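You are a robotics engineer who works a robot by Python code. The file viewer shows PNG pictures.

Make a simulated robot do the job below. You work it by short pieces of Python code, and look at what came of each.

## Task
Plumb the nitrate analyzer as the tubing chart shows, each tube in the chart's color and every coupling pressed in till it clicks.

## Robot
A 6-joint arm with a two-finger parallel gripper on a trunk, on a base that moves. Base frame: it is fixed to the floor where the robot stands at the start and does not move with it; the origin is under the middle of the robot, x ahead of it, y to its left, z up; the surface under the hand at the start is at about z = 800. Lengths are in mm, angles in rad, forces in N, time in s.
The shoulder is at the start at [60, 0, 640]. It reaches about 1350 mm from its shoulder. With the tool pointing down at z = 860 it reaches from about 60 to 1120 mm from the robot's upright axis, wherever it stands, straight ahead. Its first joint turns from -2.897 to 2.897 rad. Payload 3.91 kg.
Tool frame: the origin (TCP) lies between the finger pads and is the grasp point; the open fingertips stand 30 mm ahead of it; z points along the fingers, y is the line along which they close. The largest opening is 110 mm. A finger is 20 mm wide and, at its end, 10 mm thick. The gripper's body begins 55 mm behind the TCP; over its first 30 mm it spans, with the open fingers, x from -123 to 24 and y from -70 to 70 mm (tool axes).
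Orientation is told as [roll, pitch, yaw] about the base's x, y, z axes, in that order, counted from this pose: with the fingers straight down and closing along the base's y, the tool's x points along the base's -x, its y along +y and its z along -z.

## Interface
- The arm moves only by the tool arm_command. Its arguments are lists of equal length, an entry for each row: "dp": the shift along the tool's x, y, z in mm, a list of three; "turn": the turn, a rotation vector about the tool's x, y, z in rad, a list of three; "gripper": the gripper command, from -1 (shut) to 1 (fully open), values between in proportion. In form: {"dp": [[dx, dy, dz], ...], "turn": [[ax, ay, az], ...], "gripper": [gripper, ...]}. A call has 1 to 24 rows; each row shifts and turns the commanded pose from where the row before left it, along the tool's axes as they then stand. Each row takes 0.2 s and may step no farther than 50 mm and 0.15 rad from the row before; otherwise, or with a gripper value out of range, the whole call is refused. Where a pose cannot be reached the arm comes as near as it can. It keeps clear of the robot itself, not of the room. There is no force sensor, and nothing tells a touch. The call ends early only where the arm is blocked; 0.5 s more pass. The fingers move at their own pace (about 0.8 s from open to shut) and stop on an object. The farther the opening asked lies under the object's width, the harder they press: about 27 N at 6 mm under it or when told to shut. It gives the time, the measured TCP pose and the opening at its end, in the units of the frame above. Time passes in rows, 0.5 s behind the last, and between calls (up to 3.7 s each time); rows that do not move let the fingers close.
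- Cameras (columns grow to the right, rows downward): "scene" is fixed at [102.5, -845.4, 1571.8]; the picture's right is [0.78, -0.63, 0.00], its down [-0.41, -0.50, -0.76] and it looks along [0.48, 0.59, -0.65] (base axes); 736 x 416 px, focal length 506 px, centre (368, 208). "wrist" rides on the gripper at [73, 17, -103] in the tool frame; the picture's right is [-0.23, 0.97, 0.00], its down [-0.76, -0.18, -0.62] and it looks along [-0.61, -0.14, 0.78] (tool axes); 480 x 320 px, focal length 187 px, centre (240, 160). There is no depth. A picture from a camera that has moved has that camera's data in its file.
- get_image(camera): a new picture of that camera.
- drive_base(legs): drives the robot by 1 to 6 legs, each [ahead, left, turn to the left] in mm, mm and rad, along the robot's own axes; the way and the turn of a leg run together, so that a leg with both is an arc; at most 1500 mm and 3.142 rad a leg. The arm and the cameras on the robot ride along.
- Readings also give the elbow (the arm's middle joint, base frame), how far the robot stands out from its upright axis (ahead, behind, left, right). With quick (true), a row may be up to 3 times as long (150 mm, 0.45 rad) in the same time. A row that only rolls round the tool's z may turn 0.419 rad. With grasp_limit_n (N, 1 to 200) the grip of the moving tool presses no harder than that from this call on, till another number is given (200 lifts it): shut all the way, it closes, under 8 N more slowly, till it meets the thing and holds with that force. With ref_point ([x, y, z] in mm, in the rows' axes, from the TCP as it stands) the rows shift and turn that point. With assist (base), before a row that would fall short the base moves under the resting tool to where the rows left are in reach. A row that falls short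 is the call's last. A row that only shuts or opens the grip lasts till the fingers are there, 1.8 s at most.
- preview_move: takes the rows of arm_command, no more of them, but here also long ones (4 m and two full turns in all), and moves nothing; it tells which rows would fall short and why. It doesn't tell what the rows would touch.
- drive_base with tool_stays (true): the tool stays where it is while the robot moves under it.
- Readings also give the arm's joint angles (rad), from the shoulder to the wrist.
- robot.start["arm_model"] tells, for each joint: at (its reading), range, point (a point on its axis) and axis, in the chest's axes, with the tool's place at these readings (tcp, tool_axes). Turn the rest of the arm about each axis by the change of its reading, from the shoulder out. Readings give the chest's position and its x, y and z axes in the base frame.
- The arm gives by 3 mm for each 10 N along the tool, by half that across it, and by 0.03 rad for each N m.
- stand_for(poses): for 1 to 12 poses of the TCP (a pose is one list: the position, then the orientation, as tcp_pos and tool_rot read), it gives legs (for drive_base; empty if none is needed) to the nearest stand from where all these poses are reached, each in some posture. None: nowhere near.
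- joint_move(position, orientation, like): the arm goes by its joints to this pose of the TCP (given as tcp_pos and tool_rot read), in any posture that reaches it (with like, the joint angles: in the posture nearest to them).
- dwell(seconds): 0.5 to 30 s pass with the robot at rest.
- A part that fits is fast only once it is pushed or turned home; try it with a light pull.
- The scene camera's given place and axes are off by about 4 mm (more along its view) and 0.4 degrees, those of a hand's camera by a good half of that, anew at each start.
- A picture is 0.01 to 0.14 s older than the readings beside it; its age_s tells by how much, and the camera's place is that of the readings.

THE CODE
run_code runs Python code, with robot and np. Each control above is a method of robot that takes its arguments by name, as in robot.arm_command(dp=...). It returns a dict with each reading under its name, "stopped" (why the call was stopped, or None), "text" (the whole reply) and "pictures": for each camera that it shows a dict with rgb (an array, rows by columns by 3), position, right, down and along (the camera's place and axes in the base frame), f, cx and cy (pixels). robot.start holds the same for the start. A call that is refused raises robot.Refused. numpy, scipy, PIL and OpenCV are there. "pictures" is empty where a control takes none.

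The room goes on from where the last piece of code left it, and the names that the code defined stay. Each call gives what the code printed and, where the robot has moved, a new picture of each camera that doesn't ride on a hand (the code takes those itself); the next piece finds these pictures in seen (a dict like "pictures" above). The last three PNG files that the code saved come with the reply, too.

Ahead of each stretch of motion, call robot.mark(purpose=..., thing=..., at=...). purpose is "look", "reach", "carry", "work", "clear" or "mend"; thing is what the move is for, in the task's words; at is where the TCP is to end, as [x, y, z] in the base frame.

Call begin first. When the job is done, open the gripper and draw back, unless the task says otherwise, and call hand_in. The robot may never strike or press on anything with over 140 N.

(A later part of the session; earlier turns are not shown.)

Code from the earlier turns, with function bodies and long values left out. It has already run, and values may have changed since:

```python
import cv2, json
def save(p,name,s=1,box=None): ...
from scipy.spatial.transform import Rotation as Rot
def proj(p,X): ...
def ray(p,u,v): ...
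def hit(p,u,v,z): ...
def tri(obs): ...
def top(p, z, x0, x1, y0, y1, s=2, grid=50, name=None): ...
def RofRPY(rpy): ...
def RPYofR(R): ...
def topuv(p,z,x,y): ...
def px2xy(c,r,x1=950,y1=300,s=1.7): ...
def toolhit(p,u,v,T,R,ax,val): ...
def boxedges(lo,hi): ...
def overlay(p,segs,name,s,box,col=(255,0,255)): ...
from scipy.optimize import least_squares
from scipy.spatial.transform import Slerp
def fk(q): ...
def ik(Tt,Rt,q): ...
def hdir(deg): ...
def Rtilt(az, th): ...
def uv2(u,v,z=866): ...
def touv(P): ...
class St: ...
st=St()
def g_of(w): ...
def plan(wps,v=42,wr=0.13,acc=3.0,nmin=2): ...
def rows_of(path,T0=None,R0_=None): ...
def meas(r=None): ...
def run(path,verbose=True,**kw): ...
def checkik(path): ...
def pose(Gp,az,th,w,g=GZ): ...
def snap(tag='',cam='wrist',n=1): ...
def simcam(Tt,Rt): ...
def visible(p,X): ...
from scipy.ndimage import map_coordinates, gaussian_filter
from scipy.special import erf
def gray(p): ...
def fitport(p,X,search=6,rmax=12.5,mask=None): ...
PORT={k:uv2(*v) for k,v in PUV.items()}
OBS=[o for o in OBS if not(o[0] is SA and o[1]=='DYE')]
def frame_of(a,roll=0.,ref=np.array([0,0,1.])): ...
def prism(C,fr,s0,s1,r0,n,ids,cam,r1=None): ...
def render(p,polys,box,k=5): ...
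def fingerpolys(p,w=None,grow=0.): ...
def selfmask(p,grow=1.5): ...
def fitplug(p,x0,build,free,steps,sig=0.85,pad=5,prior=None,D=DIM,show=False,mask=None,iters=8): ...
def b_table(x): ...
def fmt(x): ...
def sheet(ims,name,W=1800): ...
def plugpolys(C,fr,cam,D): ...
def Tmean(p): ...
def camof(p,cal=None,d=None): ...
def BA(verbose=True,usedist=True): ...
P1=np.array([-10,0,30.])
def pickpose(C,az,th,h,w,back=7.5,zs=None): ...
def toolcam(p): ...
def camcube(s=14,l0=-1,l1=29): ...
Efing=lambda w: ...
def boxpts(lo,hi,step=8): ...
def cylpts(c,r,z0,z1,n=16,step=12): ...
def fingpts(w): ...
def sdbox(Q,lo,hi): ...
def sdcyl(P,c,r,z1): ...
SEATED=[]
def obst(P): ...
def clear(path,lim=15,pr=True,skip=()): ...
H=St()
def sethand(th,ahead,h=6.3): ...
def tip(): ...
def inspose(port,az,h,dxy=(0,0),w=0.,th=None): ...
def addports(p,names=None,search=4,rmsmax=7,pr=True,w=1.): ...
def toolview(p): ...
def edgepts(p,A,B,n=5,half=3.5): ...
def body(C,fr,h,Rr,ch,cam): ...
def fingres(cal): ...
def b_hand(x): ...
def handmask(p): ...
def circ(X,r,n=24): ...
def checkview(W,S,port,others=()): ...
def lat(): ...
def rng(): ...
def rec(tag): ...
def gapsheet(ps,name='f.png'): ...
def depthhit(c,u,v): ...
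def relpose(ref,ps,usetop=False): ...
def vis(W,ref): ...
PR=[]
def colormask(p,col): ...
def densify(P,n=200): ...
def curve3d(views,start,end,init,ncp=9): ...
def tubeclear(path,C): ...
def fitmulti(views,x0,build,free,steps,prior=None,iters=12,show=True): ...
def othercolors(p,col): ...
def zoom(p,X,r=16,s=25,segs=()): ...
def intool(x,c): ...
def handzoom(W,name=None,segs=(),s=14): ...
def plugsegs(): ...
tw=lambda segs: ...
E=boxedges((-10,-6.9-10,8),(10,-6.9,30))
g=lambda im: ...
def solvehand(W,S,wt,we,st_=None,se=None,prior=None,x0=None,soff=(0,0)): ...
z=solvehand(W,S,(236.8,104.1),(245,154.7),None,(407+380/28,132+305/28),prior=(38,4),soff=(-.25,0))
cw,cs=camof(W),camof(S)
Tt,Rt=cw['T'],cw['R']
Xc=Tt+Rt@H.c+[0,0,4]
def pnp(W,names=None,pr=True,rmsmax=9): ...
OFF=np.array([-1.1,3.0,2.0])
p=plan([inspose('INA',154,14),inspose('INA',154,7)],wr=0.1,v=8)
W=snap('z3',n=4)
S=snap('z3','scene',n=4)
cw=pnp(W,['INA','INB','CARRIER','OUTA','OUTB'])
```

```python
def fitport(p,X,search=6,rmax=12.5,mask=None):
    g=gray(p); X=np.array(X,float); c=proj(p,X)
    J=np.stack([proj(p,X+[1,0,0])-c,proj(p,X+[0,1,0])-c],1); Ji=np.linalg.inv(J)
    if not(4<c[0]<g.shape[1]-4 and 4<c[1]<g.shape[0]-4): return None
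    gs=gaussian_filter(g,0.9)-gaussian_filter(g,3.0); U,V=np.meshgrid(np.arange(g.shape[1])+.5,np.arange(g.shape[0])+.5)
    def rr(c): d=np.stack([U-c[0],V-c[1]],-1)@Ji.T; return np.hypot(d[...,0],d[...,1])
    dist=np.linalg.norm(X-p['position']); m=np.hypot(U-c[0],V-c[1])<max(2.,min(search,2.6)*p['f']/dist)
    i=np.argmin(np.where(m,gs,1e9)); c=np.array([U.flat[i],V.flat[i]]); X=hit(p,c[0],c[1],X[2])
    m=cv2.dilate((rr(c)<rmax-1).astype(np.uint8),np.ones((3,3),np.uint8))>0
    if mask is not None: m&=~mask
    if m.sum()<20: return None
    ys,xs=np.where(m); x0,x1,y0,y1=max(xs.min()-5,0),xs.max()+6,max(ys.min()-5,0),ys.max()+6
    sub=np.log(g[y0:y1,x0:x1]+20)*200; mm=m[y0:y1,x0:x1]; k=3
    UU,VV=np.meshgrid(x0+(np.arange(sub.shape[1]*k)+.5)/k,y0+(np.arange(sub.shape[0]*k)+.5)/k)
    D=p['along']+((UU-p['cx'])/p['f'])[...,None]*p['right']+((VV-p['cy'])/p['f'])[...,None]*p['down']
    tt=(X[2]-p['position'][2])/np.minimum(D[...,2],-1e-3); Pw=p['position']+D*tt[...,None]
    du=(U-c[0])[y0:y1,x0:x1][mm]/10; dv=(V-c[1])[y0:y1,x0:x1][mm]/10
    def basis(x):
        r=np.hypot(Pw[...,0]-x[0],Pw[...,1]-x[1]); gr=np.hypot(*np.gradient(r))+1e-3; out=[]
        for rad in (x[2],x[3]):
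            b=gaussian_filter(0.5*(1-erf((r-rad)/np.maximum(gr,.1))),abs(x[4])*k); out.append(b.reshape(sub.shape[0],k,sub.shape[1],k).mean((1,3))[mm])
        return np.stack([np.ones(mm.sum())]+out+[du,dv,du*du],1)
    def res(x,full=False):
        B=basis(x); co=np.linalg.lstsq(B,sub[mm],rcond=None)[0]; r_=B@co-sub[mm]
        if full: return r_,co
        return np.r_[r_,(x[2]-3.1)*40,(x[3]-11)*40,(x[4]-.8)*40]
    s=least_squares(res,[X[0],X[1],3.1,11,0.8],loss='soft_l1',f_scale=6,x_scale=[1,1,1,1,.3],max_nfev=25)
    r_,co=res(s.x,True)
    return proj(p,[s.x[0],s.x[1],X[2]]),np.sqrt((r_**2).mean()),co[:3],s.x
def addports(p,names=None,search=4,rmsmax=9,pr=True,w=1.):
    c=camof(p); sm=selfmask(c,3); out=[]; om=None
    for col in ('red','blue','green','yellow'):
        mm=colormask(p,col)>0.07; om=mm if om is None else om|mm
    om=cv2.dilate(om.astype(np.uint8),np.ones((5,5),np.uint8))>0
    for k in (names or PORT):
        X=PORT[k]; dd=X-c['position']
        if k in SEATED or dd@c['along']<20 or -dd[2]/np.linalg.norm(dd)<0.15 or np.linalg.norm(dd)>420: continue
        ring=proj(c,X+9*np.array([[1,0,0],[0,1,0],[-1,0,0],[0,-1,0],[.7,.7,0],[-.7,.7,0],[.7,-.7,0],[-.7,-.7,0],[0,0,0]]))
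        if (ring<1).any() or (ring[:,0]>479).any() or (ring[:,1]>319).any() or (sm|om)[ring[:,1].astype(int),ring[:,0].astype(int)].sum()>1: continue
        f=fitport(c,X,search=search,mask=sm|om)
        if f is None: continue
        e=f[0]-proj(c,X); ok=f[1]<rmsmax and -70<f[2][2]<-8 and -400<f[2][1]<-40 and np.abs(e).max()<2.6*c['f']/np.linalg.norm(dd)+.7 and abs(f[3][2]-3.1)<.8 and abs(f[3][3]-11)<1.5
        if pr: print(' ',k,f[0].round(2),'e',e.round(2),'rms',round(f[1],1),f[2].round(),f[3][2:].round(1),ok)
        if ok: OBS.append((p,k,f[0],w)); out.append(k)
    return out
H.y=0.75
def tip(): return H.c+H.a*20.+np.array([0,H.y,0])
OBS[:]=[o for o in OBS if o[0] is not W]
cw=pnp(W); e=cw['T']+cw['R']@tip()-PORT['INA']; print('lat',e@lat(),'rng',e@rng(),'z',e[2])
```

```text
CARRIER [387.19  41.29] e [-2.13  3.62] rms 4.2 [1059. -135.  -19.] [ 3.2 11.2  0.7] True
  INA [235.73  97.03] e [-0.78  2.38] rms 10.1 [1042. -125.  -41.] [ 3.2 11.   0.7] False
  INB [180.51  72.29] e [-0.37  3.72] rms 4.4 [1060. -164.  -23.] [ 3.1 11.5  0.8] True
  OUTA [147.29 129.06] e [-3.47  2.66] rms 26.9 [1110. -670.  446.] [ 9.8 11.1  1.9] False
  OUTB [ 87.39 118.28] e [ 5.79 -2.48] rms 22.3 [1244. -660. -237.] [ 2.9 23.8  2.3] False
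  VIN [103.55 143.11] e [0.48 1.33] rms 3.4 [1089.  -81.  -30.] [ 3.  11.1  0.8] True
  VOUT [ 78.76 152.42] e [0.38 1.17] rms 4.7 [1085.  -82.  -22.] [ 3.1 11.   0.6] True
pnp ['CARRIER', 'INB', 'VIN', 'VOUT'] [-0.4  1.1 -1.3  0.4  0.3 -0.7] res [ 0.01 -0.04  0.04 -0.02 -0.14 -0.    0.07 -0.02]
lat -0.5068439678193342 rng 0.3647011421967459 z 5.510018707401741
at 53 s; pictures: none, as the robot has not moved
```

```python
def press(dlat,drng,h,Thover,over=7.5,thing=''):
    global PR
    PR=[]; T1=st.T+dlat*lat()+drng*rng(); tot=h+8.9+over
    robot.mark(purpose='work',thing='press home '+thing,at=(Thover-[0,0,h+8.9]).round().tolist())
    zs=[min(1.5,h*.3),max(h-1.0,2.)]; n=int(np.ceil((tot-zs[-1])/4.)); zs+=list(np.linspace(zs[-1],tot,n+1)[1:])+[tot]
    run([(T1-[0,0,z],st.R,0.) for z in zs],verbose=False); W1=rec('press')
    tp=(Tmean(W1)+W1['R']@tip()-PORT[H.port])[2]
    H.zseat=0.5*(Thover[2]-h-8.9)+0.5*(Tmean(W1)[2]+0.45)
    return tp
def pull(lagt=0.3):
    T1=st.T.copy(); z1=H.zseat-lagt
    run([(np.r_[T1[:2],z],st.R,0.) for z in (T1[2]+(z1-T1[2])*.45,z1-1.2,z1)],verbose=False); W2=rec('pull'); gapsheet(PR); return W2
tp=press(0.7,-0.7,e[2],cw['T'],thing='red coupling in PUMP IN A')
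if tp<-7.5: pull()
else: gapsheet(PR)
```

```text
press cmd z 881.6 lag 7.26 lat 0.32 rng -2.06 pitch -0.0144 tip [-0.08 -0.4  -9.35] w 12.1
pull cmd z 889.2 lag 0.02 lat 0.12 rng -2.11 pitch 0.0006 tip [-0.77 -0.39 -9.34] w 12.1
at 56 s; pictures: scene, f.png
```

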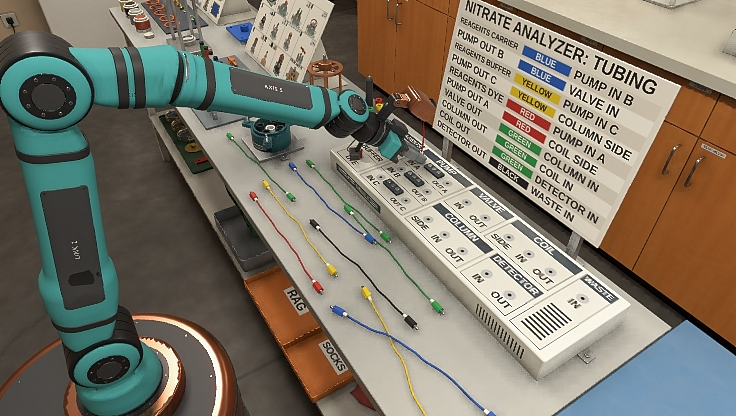

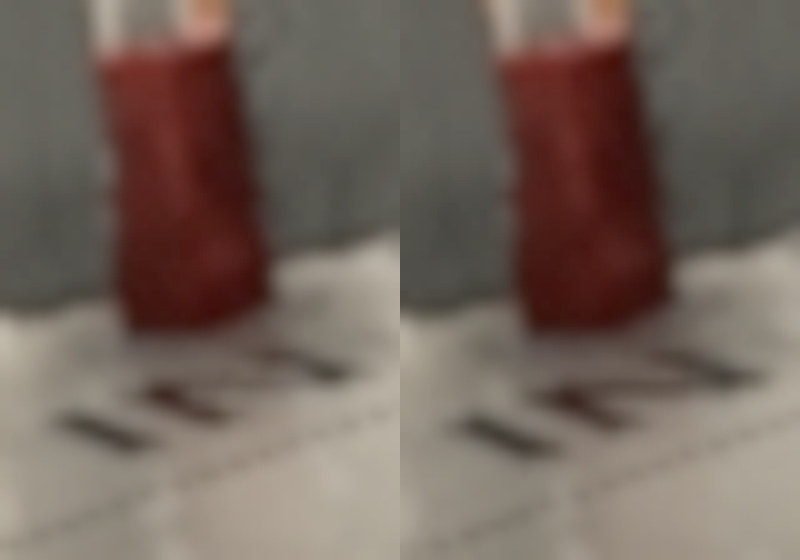

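```python
def arch(a,b,L=296):
    A=PORT[a]+[0,0,31]; B=PORT[b]+[0,0,31]; lo,hi=10,400
    for _ in range(25):
        h=(lo+hi)/2; t=np.linspace(0,1,80)[:,None]; C=(1-t)**3*A+3*(1-t)**2*t*(A+[0,0,h])+3*(1-t)*t**2*(B+[0,0,h])+t**3*B
        if np.linalg.norm(np.diff(C,axis=0),axis=1).sum()>L: hi=h
        else: lo=h
    return C
ARCH={'r1':arch('DYE','INA')}
def release(w=18,thing=''):
    robot.mark(purpose='clear',thing=thing,at=(st.T-st.R[:,2]*35).round().tolist())
    T1=st.T+[0,0,-0.7]; run([(T1,st.R,w),(T1,st.R,w)],verbose=False); SEATED.append(H.port); print('w',st.r['width'])
    return (T1-st.R[:,2]*35,st.R,w)
back=release(17.5,'red coupling in PUMP IN A')
OFF=np.array([-2.2,2.2,1.8])
cs=camof(S); xb=fitmulti([(cs,.4,3,None,1)],dict(x=619,y=88,z=806.2,az=84.),b_table,['x','y','az'],[.3,.3,1.5]); print(fmt(xb))
C=np.array([xb['x'],xb['y'],806.2])
robot.mark(purpose='reach',thing='blue tube, first coupling (PUMP IN B)',at=pickpose(C,83,28,1,22,8.5)[0].round().tolist())
wps=[back,pose([715,-115,945],156,-45,22),pose([625,-45,945],135,-15,22),pose([615,60,900],97,18,22),pickpose(C,83,28,35,22,8.5)]
p=plan(wps); checkik(p); clear(p[1:],25); print([tubeclear([q],ARCH['r1'])[:2] for q in p])
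```

```text
w 17.8
{'x': 617.76, 'y': 89.01, 'z': 806.2, 'az': 82.06, 'rms': [20.85], 'sd': [0.27, 0.45, 1.01]}
rows 20 max joint step 0.19 min j5 0.34 ok [ 0.04 -0.03  2.03  0.54  1.15  1.42]
clear [(17.2, ('fingers', 'plugs'), 0), (20.8, ('fingers', 'blocks'), 0)]
[(5.2, 'wrist'), (1.8, 'body'), (2.2, 'body'), (31.4, 'fingers'), (42.2, 'fingers'), (52.1, 'fingers'), (64.2, 'fingers'), (75.5, 'fingers'), (81.5, 'copper'), (74.0, 'copper'), (66.1, 'copper'), (59.9, 'copper'), (56.8, 'copper'), (57.4, 'copper'), (61.5, 'copper'), (67.6, 'copper'), (75.2, 'copper'), (83.0, 'copper'), (86.0, 'body'), (85.0, 'body')]
at 57 s; pictures: scene
```

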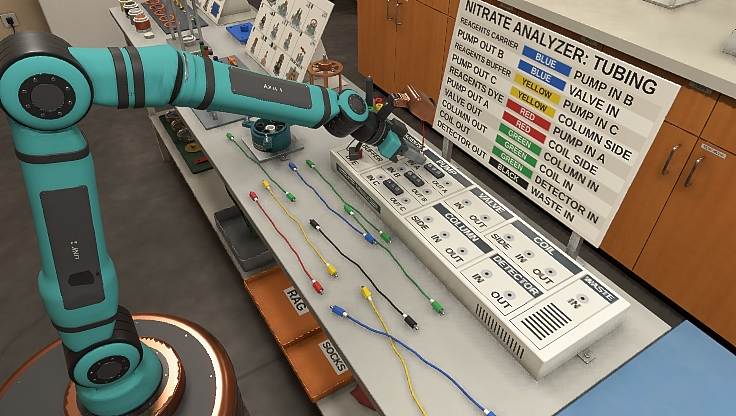

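```python
wps=[(back[0]+[0,-3,0],back[1],17.5),pose([735,-155,935],160,-47,22),pose([630,-95,945],145,-25,22),pose([612,45,905],102,12,22),pickpose(C,83,28,30,22,8.5)]
p=plan(wps); checkik(p); clear(p[1:],25); run(p)
W=snap('b1',n=4); S=snap('b1','scene',n=4); cw=camof(W)
x=fitmulti([(cw,.85,4,None,1)],dict(x=C[0],y=C[1],z=806.2,az=83.),b_table,['x','y','az'],[.3,.3,1.5]); print(fmt(x)); print(cw['T']-st.T)
sheet(x['img']+[zoom(camof(S),[780,-100,920],60,8)],'f.png')
```

```text
rows 20 max joint step 0.36 min j5 0.34 ok [ 0.04 -0.02  2.04  0.54  1.14  1.42]
clear [(15.9, ('fingers', 'plugs'), 0), (19.4, ('fingers', 'blocks'), 0)]
t 61.1 rows 20 tcp [617.5  74.  858.6] err [-0.8  0.8 -0.5] rot err [-0.004  0.001 -0.   ] w 22.0 
{'x': 618.13, 'y': 89.69, 'z': 806.2, 'az': 82.5, 'rms': [8.92], 'sd': [0.07, 0.06, 0.29]}
[-1.013  1.013  0.039]
box (330, 79, 450, 199) 8
at 61 s; pictures: scene, f.png
```

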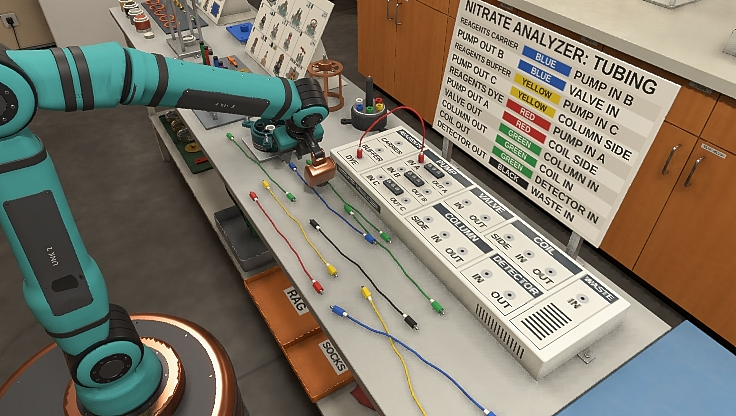

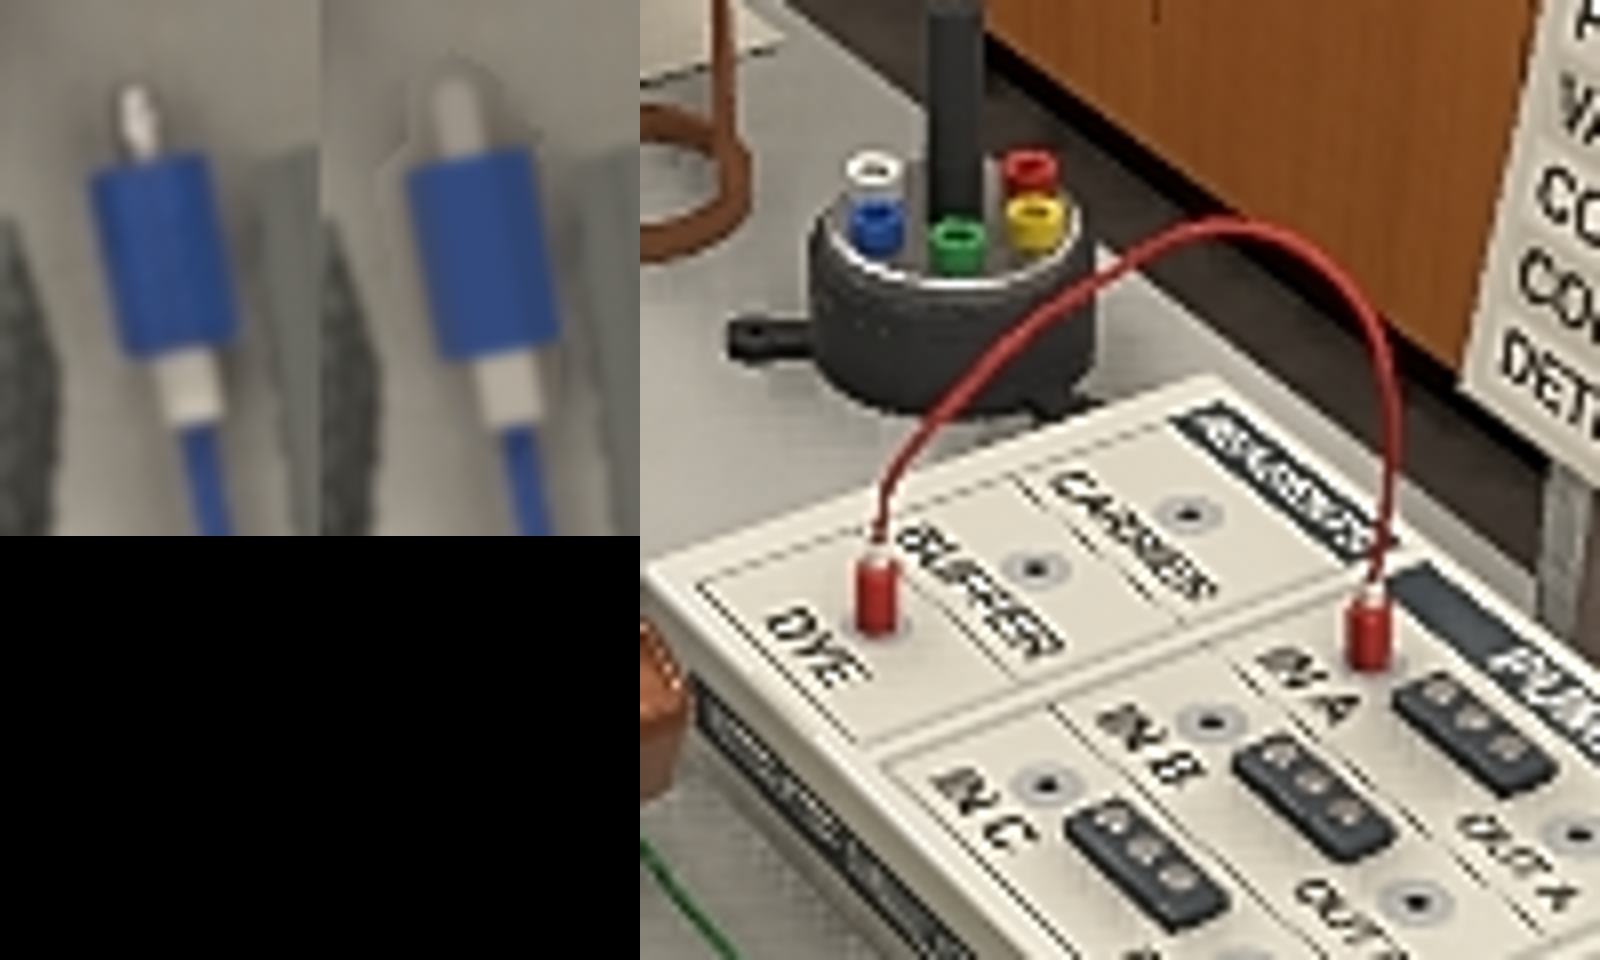

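```python
ZT=800.; ZP=806.4
def grab(x,cw,th,s=9.5,w=22.,zs=None,dz=-0.8):
    global OFF
    o=cw['T']-st.T; OFF=np.r_[0.6*o[:2]+0.4*np.array([-1.8,1.5]),1.5]
    q=pickpose([x['x'],x['y']],x['az'],th,dz,w,s,zs); p=plan([q],v=11,wr=0.06); clear(p[-1:],12,skip=[('fingers','table')]); run(p,verbose=False)
    Tm,Rm=meas(); print('P1',Tm+Rm@P1,'lag',(Tm-st.T).round(1))
    run([(st.T,st.R,0.),(st.T,st.R,0.)],verbose=False); W=snap('grab',n=4); print('width',W['w'],'P1',Tmean(W)+W['R']@P1)
    sethand(th,s,6.4); H.y=0.6; handzoom(W,'f.png',plugsegs(),10); return W
W=grab(x,cw,28)
```

```text
clear []
P1 [615.557  81.586 800.529] lag [-2.6  2.4  2.8]
width 13.6 P1 [615.407  81.416 800.002]
at 63 s; pictures: scene, f.png
```

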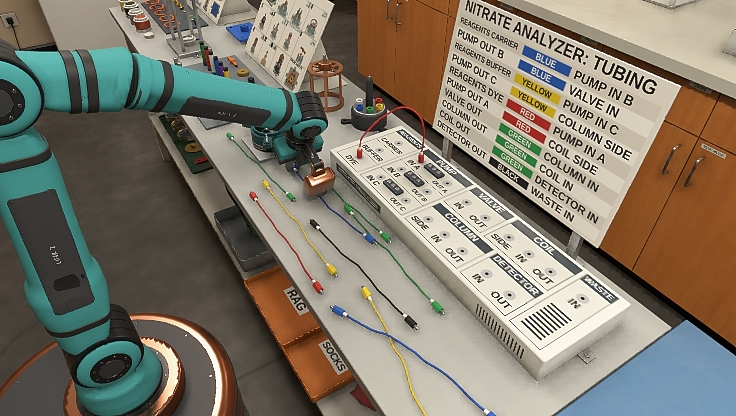

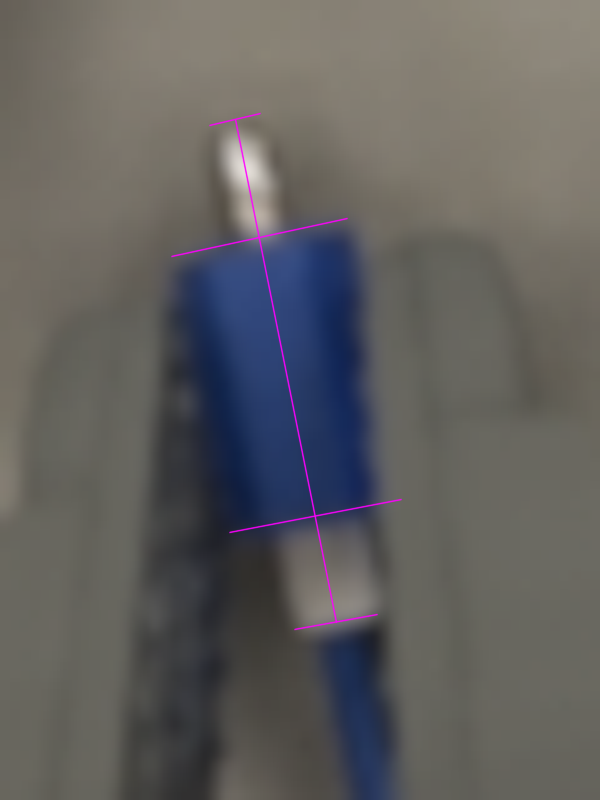

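```python
sethand(28,8.7,6.4); H.port='INB'; OFF=np.array([-1.4,1.6,1.2])
def allarch(): return np.concatenate(list(ARCH.values()))
def leans(port,azs,th=None):
    for az in azs:
        q=inspose(port,az,-9,th=th); qq=st.q.copy()
        for s_ in np.linspace(0,1,8)[1:]: qq=ik(st.T+(q[0]-st.T)*s_,Slerp([0,1],Rot.from_matrix([st.R,q[1]]))(s_).as_matrix(),qq)
        print(az,'j',qq[4:].round(2),[(c[0],)+c[1] for c in clear([q],14,pr=False,skip=[('fingers','analyzer')])],'tube',tubeclear([q],allarch())[:2])
leans('INB',(150,155,160,165,185,195))
```

```text
150 j [-1.64  0.39  1.87] [(1.1, 'body', 'plugs'), (4.1, 'fingers', 'blocks')] tube (6.0, 'body')
155 j [-1.74  0.29  1.91] [(3.7, 'fingers', 'blocks'), (6.5, 'body', 'plugs')] tube (12.7, 'copper')
160 j [-1.92  0.19  2.02] [(3.4, 'fingers', 'blocks')] tube (15.8, 'copper')
165 j [-2.37  0.1   2.41] [(3.3, 'fingers', 'blocks')] tube (19.1, 'copper')
185 j [ 1.67  0.35 -1.87] [(0.7, 'fingers', 'blocks')] tube (32.0, 'copper')
195 j [ 1.53  0.55 -1.85] [(-0.9, 'fingers', 'blocks')] tube (38.1, 'copper')
at 63 s; pictures: none, as the robot has not moved
```

```python
def hover(tag,names=None):
    global W,S,cw,e
    W=snap(tag,n=4); S=snap(tag,'scene',n=4); cw=pnp(W,names,pr=False); e=cw['T']+cw['R']@tip()-PORT[H.port]
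    print('lat %.2f rng %.2f z %.2f'%(e@lat(),e@rng(),e[2]),'off',(cw['T']-st.T).round(1)); checkview(W,S,H.port)
T_,R_=st.T,st.R
robot.mark(purpose='carry',thing='blue tube coupling to PUMP IN B',at=inspose('INB',158,-9)[0].round().tolist())
wps=[(T_+[0,-3,35],R_,0.),pose([632,5,885],105,0,0),pose([668,-95,910],138,-35,0),inspose('INB',156,36,dxy=(-28,6),th=-57),inspose('INB',158,22),inspose('INB',158,10)]
p=plan(wps,v=35); checkik(p); clear(p[2:],20); print(tubeclear(p,allarch()))
run(p); hover('b2'); save(S,'s.png',6,(290,90,470,270))
```

```text
rows 20 max joint step 0.37 min j5 0.22 ok [ 0.13 -0.02  2.11 -1.67  0.22  1.8 ]
clear [(11.1, ('fingers', 'blocks'), 17)]
(13.3, 'body', 18)
t 67.9 rows 20 tcp [ 753.7 -136.3  901.5] err [-1.4  2.7 -1.2] rot err [ 0.004 -0.002  0.004] w 13.5 
pnp ['BUFFER', 'INB', 'INC'] [-0.6  0.7  0.8  0.4 -0.  -0.4] res [ 0.1  -0.   -0.49  0.11  0.1  -0.03]
lat 1.35 rng -0.16 z 8.27 off [-1.1  2.7 -0.5]
tip-port [0.36 1.32 8.27] axis [ 0.002  0.004 -1.   ]
at 68 s; pictures: scene, f.png, s.png
```

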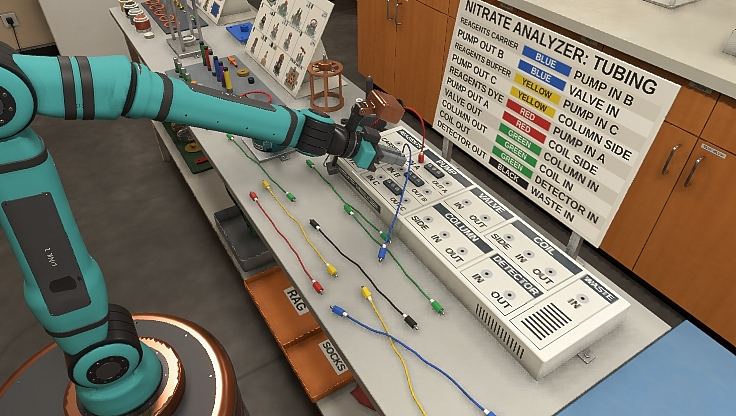

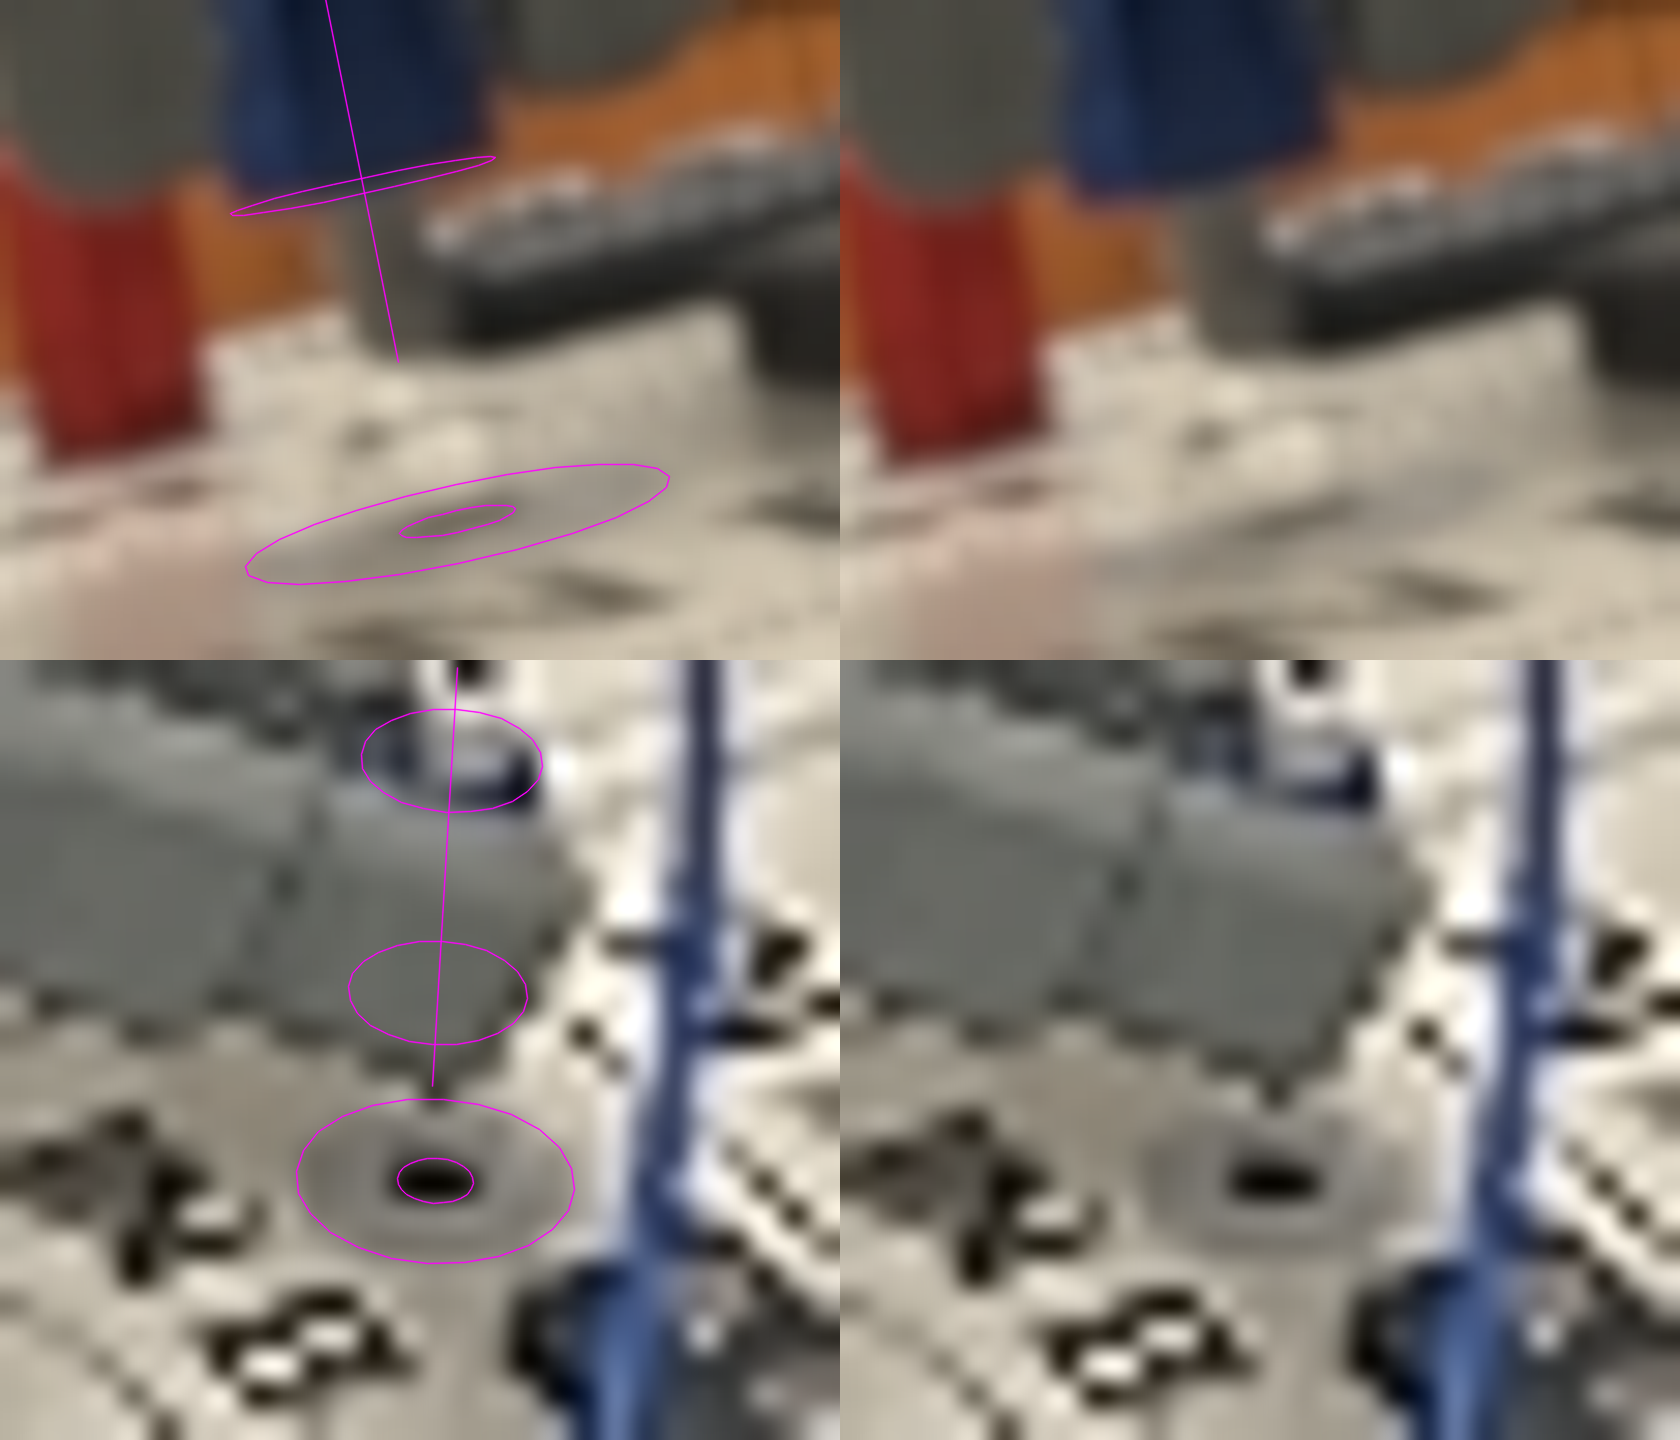

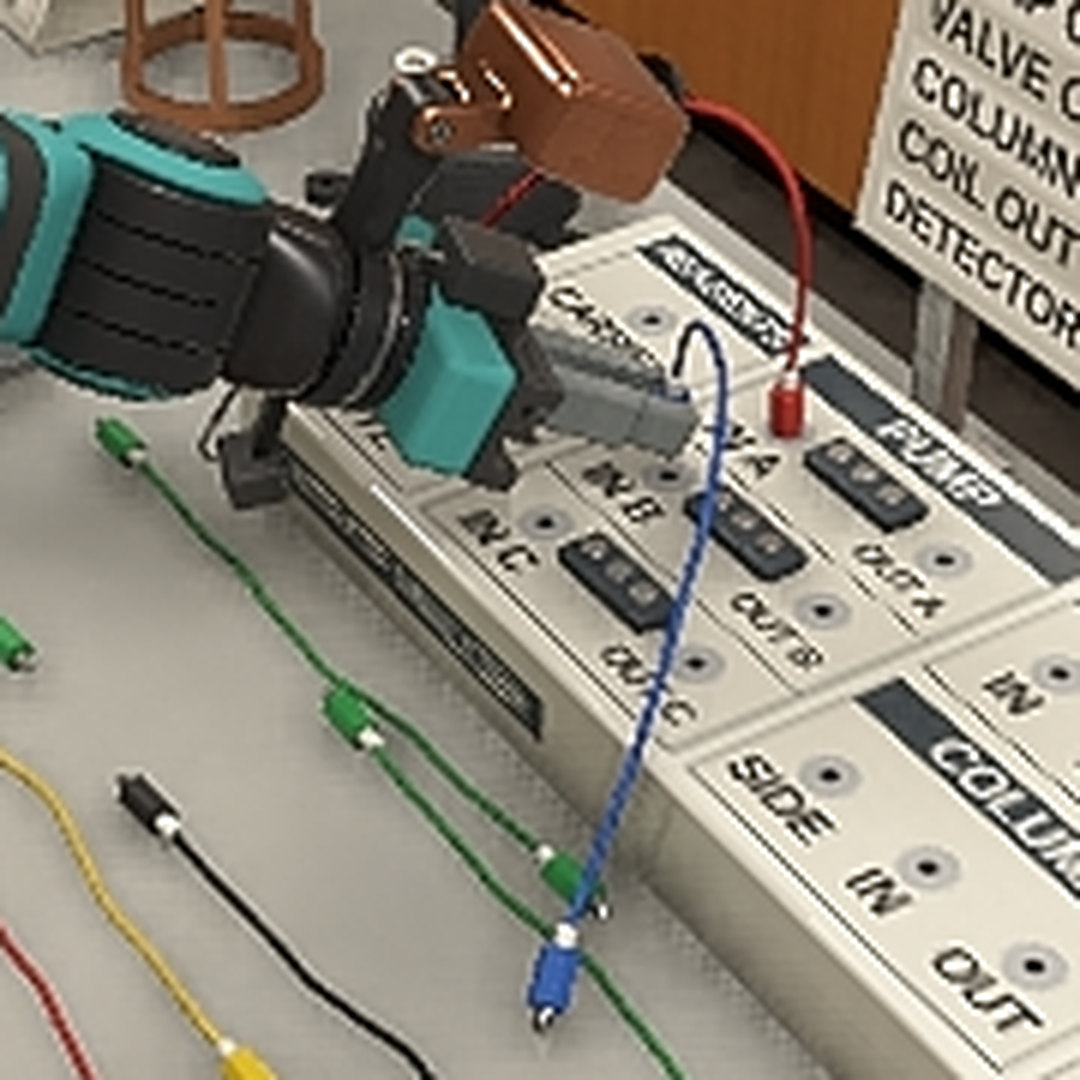

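```python
tp=press(-1.7,0.,e[2],cw['T'],over=7.0,thing='blue coupling in PUMP IN B')
if tp<-7.5: pull()
else: gapsheet(PR)
S=snap('b3','scene',n=4); W=PR[-1]; save(W,'w.png',3)
save(S,'s.png',10,(350,170,420,280))
```

```text
press cmd z 878.6 lag 5.90 lat 2.56 rng -1.46 pitch -0.0129 tip [ 0.88 -0.14 -9.14] w 13.5
pull cmd z 884.7 lag 0.14 lat 2.28 rng -1.38 pitch -0.0019 tip [ 0.54 -0.19 -9.06] w 13.5
at 70 s; pictures: scene, f.png, w.png, s.png
```

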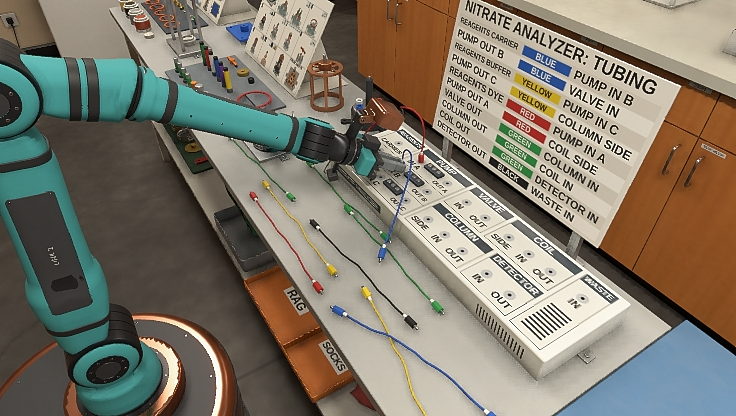

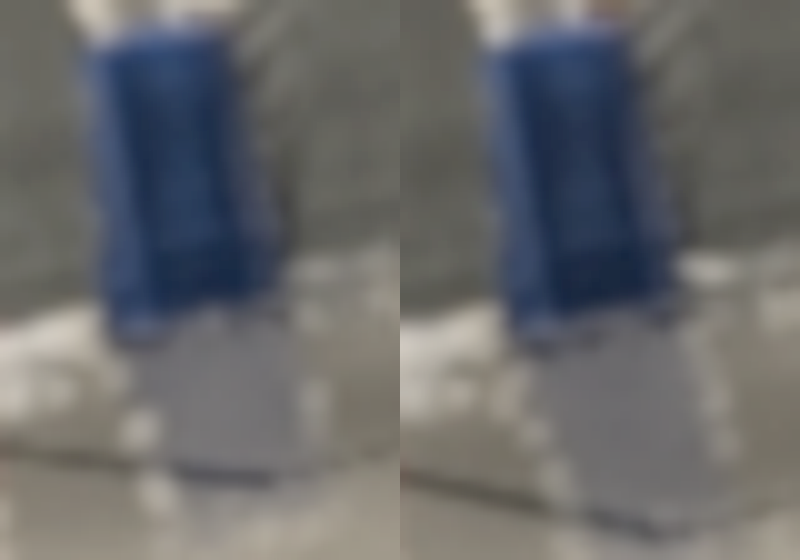

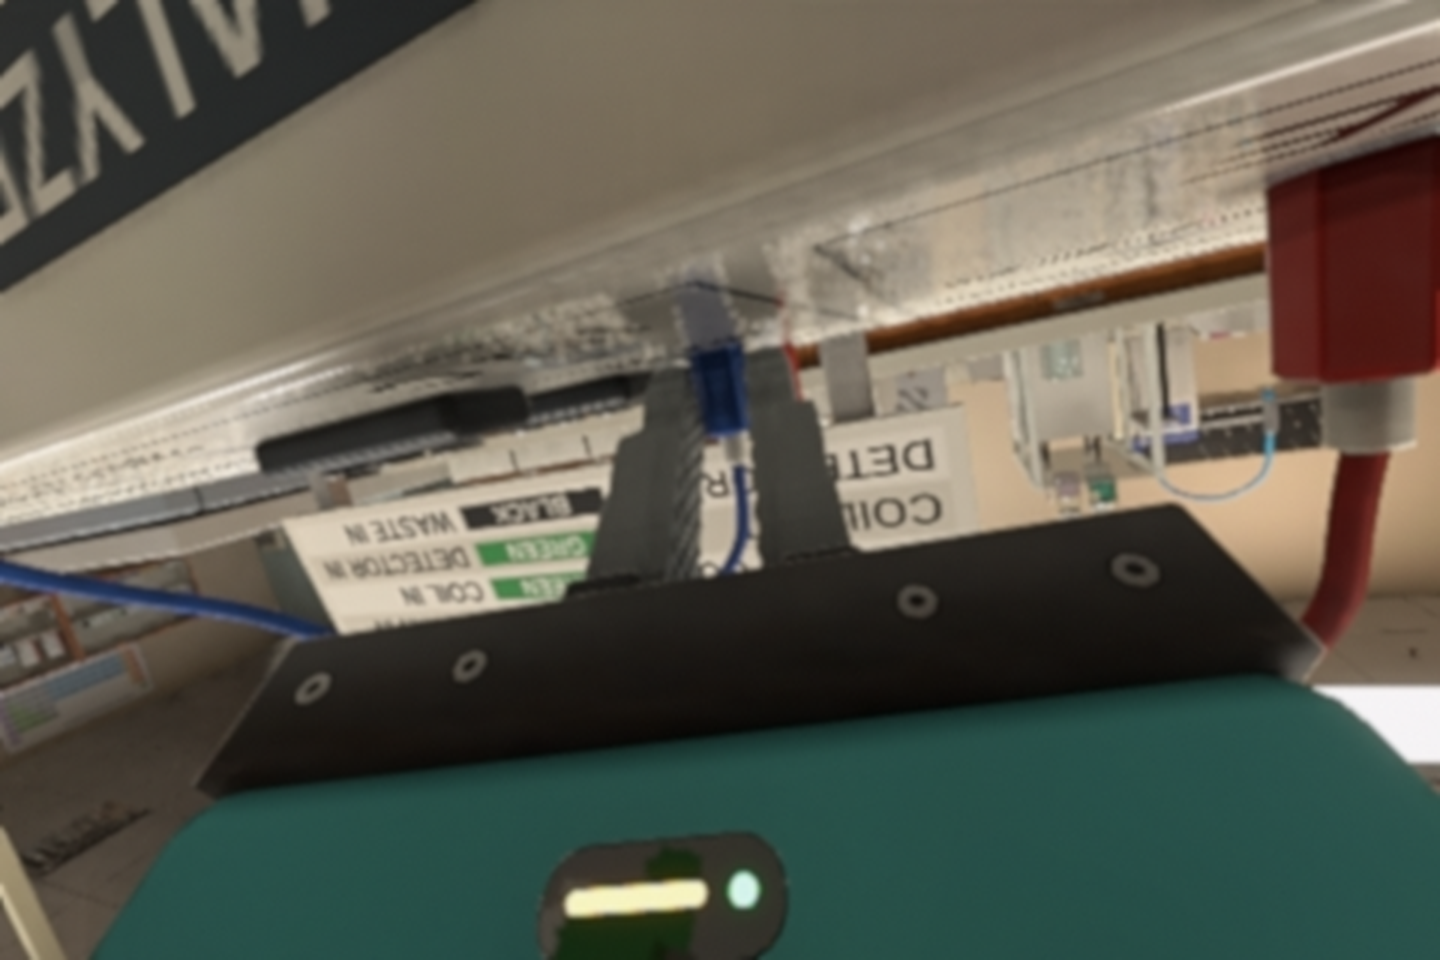

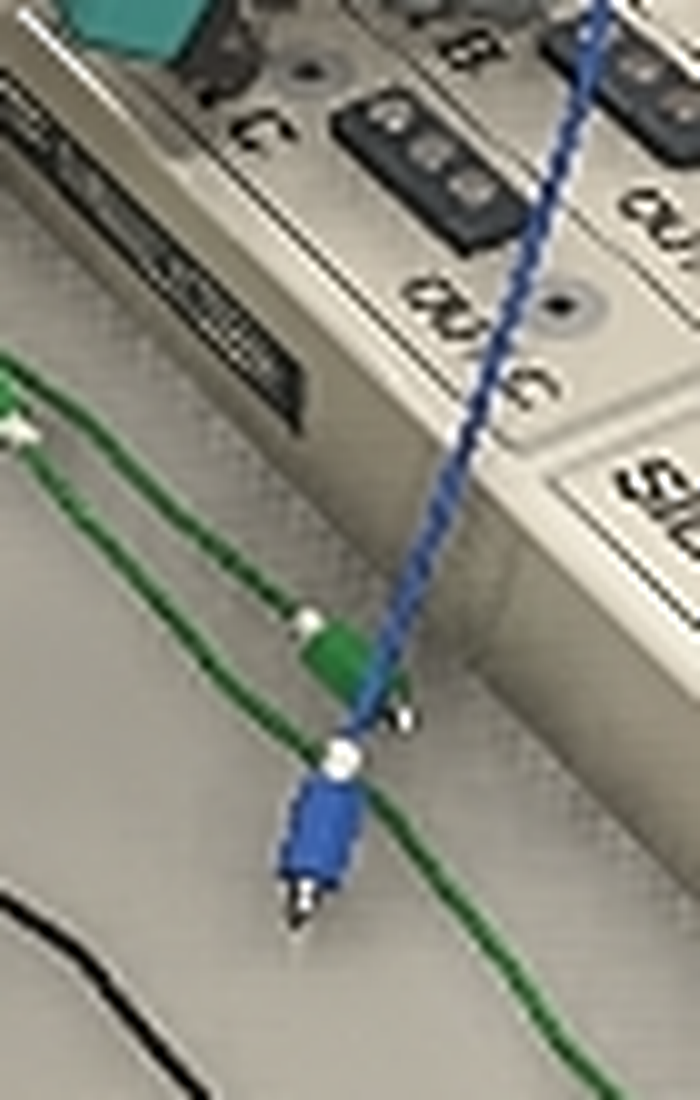

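```python
T1=st.T.copy(); PR=[]
run([(np.r_[T1[:2],H.zseat-z],st.R,0.) for z in (4.5,8.3,8.3)],verbose=False); rec('press'); pull(0.0)
cs=camof(S); N=hit(cs,350+29.7,170+92.3,802.4); print('nose',N,touv(N))
for z in (815,820,825,830): X=hit(cs,350+34.2,170+75.5,z); d=N-X; print(z,X.round(1),'len',np.linalg.norm(d).round(1),'az',np.degrees(np.arctan2(d[1],d[0])).round(),'el',np.degrees(np.arcsin(d[2]/np.linalg.norm(d))).round())
```

```text
press cmd z 876.7 lag 8.30 lat 2.49 rng -2.22 pitch -0.0179 tip [ 0.35  0.13 -8.51] w 13.5
pull cmd z 885.0 lag 0.12 lat 2.66 rng -1.77 pitch 0.0001 tip [ 0.22  0.24 -8.83] w 13.5
nose [ 579.497 -303.241  802.4  ] [329.08  -71.525]
815 [ 610.2 -281.   815. ] len 39.9 az -144.0 el -18.0
820 [ 606.8 -284.8  820. ] len 37.4 az -146.0 el -28.0
825 [ 603.5 -288.6  825. ] len 36.1 az -148.0 el -39.0
830 [ 600.1 -292.3  830. ] len 36.1 az -152.0 el -50.0
at 72 s; pictures: scene, f.png
```

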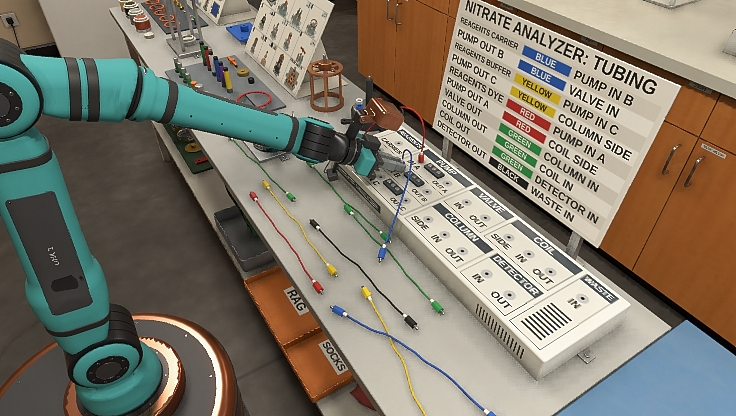

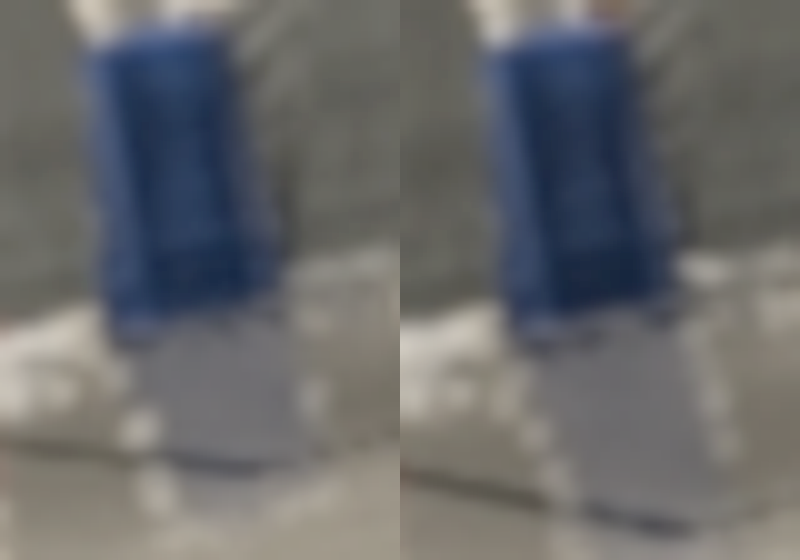

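```python
back=release(17.5,'blue coupling in PUMP IN B'); OFF=np.array([-1.8,1.8,1.2])
Cb=np.array([594,-293.5,812.])
robot.mark(purpose='reach',thing='blue tube, second coupling (REAGENTS CARRIER)',at=[590,-295,842])
wps=[back,pose([668,-135,915],165,-48,24),pose([585,-180,895],192,-12,24)]
p=plan(wps); checkik(p); clear(p[1:],15); c_=simcam(*p[-1][:2]); print(proj(c_,Cb))
run(p); W1=snap('b4',n=4); S=snap('b4','scene',n=4); c1=pnp(W1,pr=False); cs=camof(S)
sheet([zoom(c1,Cb,24,18),zoom(cs,Cb,13,33)],'f.png'); save(W1,'w.png',3)
```

```text
w 18.3
rows 12 max joint step 0.80 min j5 0.20 ok [ 0.38 -0.12  1.98  0.13  1.1  -0.64]
clear [(12.3, ('fingers', 'blocks'), 0)]
[132.557  92.7  ]
t 76.1 rows 12 tcp [ 577.7 -178.4  917.9] err [-2.4  2.6 -0.6] rot err [ 0.    -0.001  0.001] w 23.8 
pnp ['CSIDE', 'CIN', 'COUT'] [-0.2 -0.  -0.2  0.9  0.3 -0.7] res [-0.01  0.03  0.02  0.04 -0.01 -0.1 ]
box (107, 70, 155, 118) 18
box (369, 240, 395, 266) 33
at 76 s; pictures: scene, f.png, w.png
```

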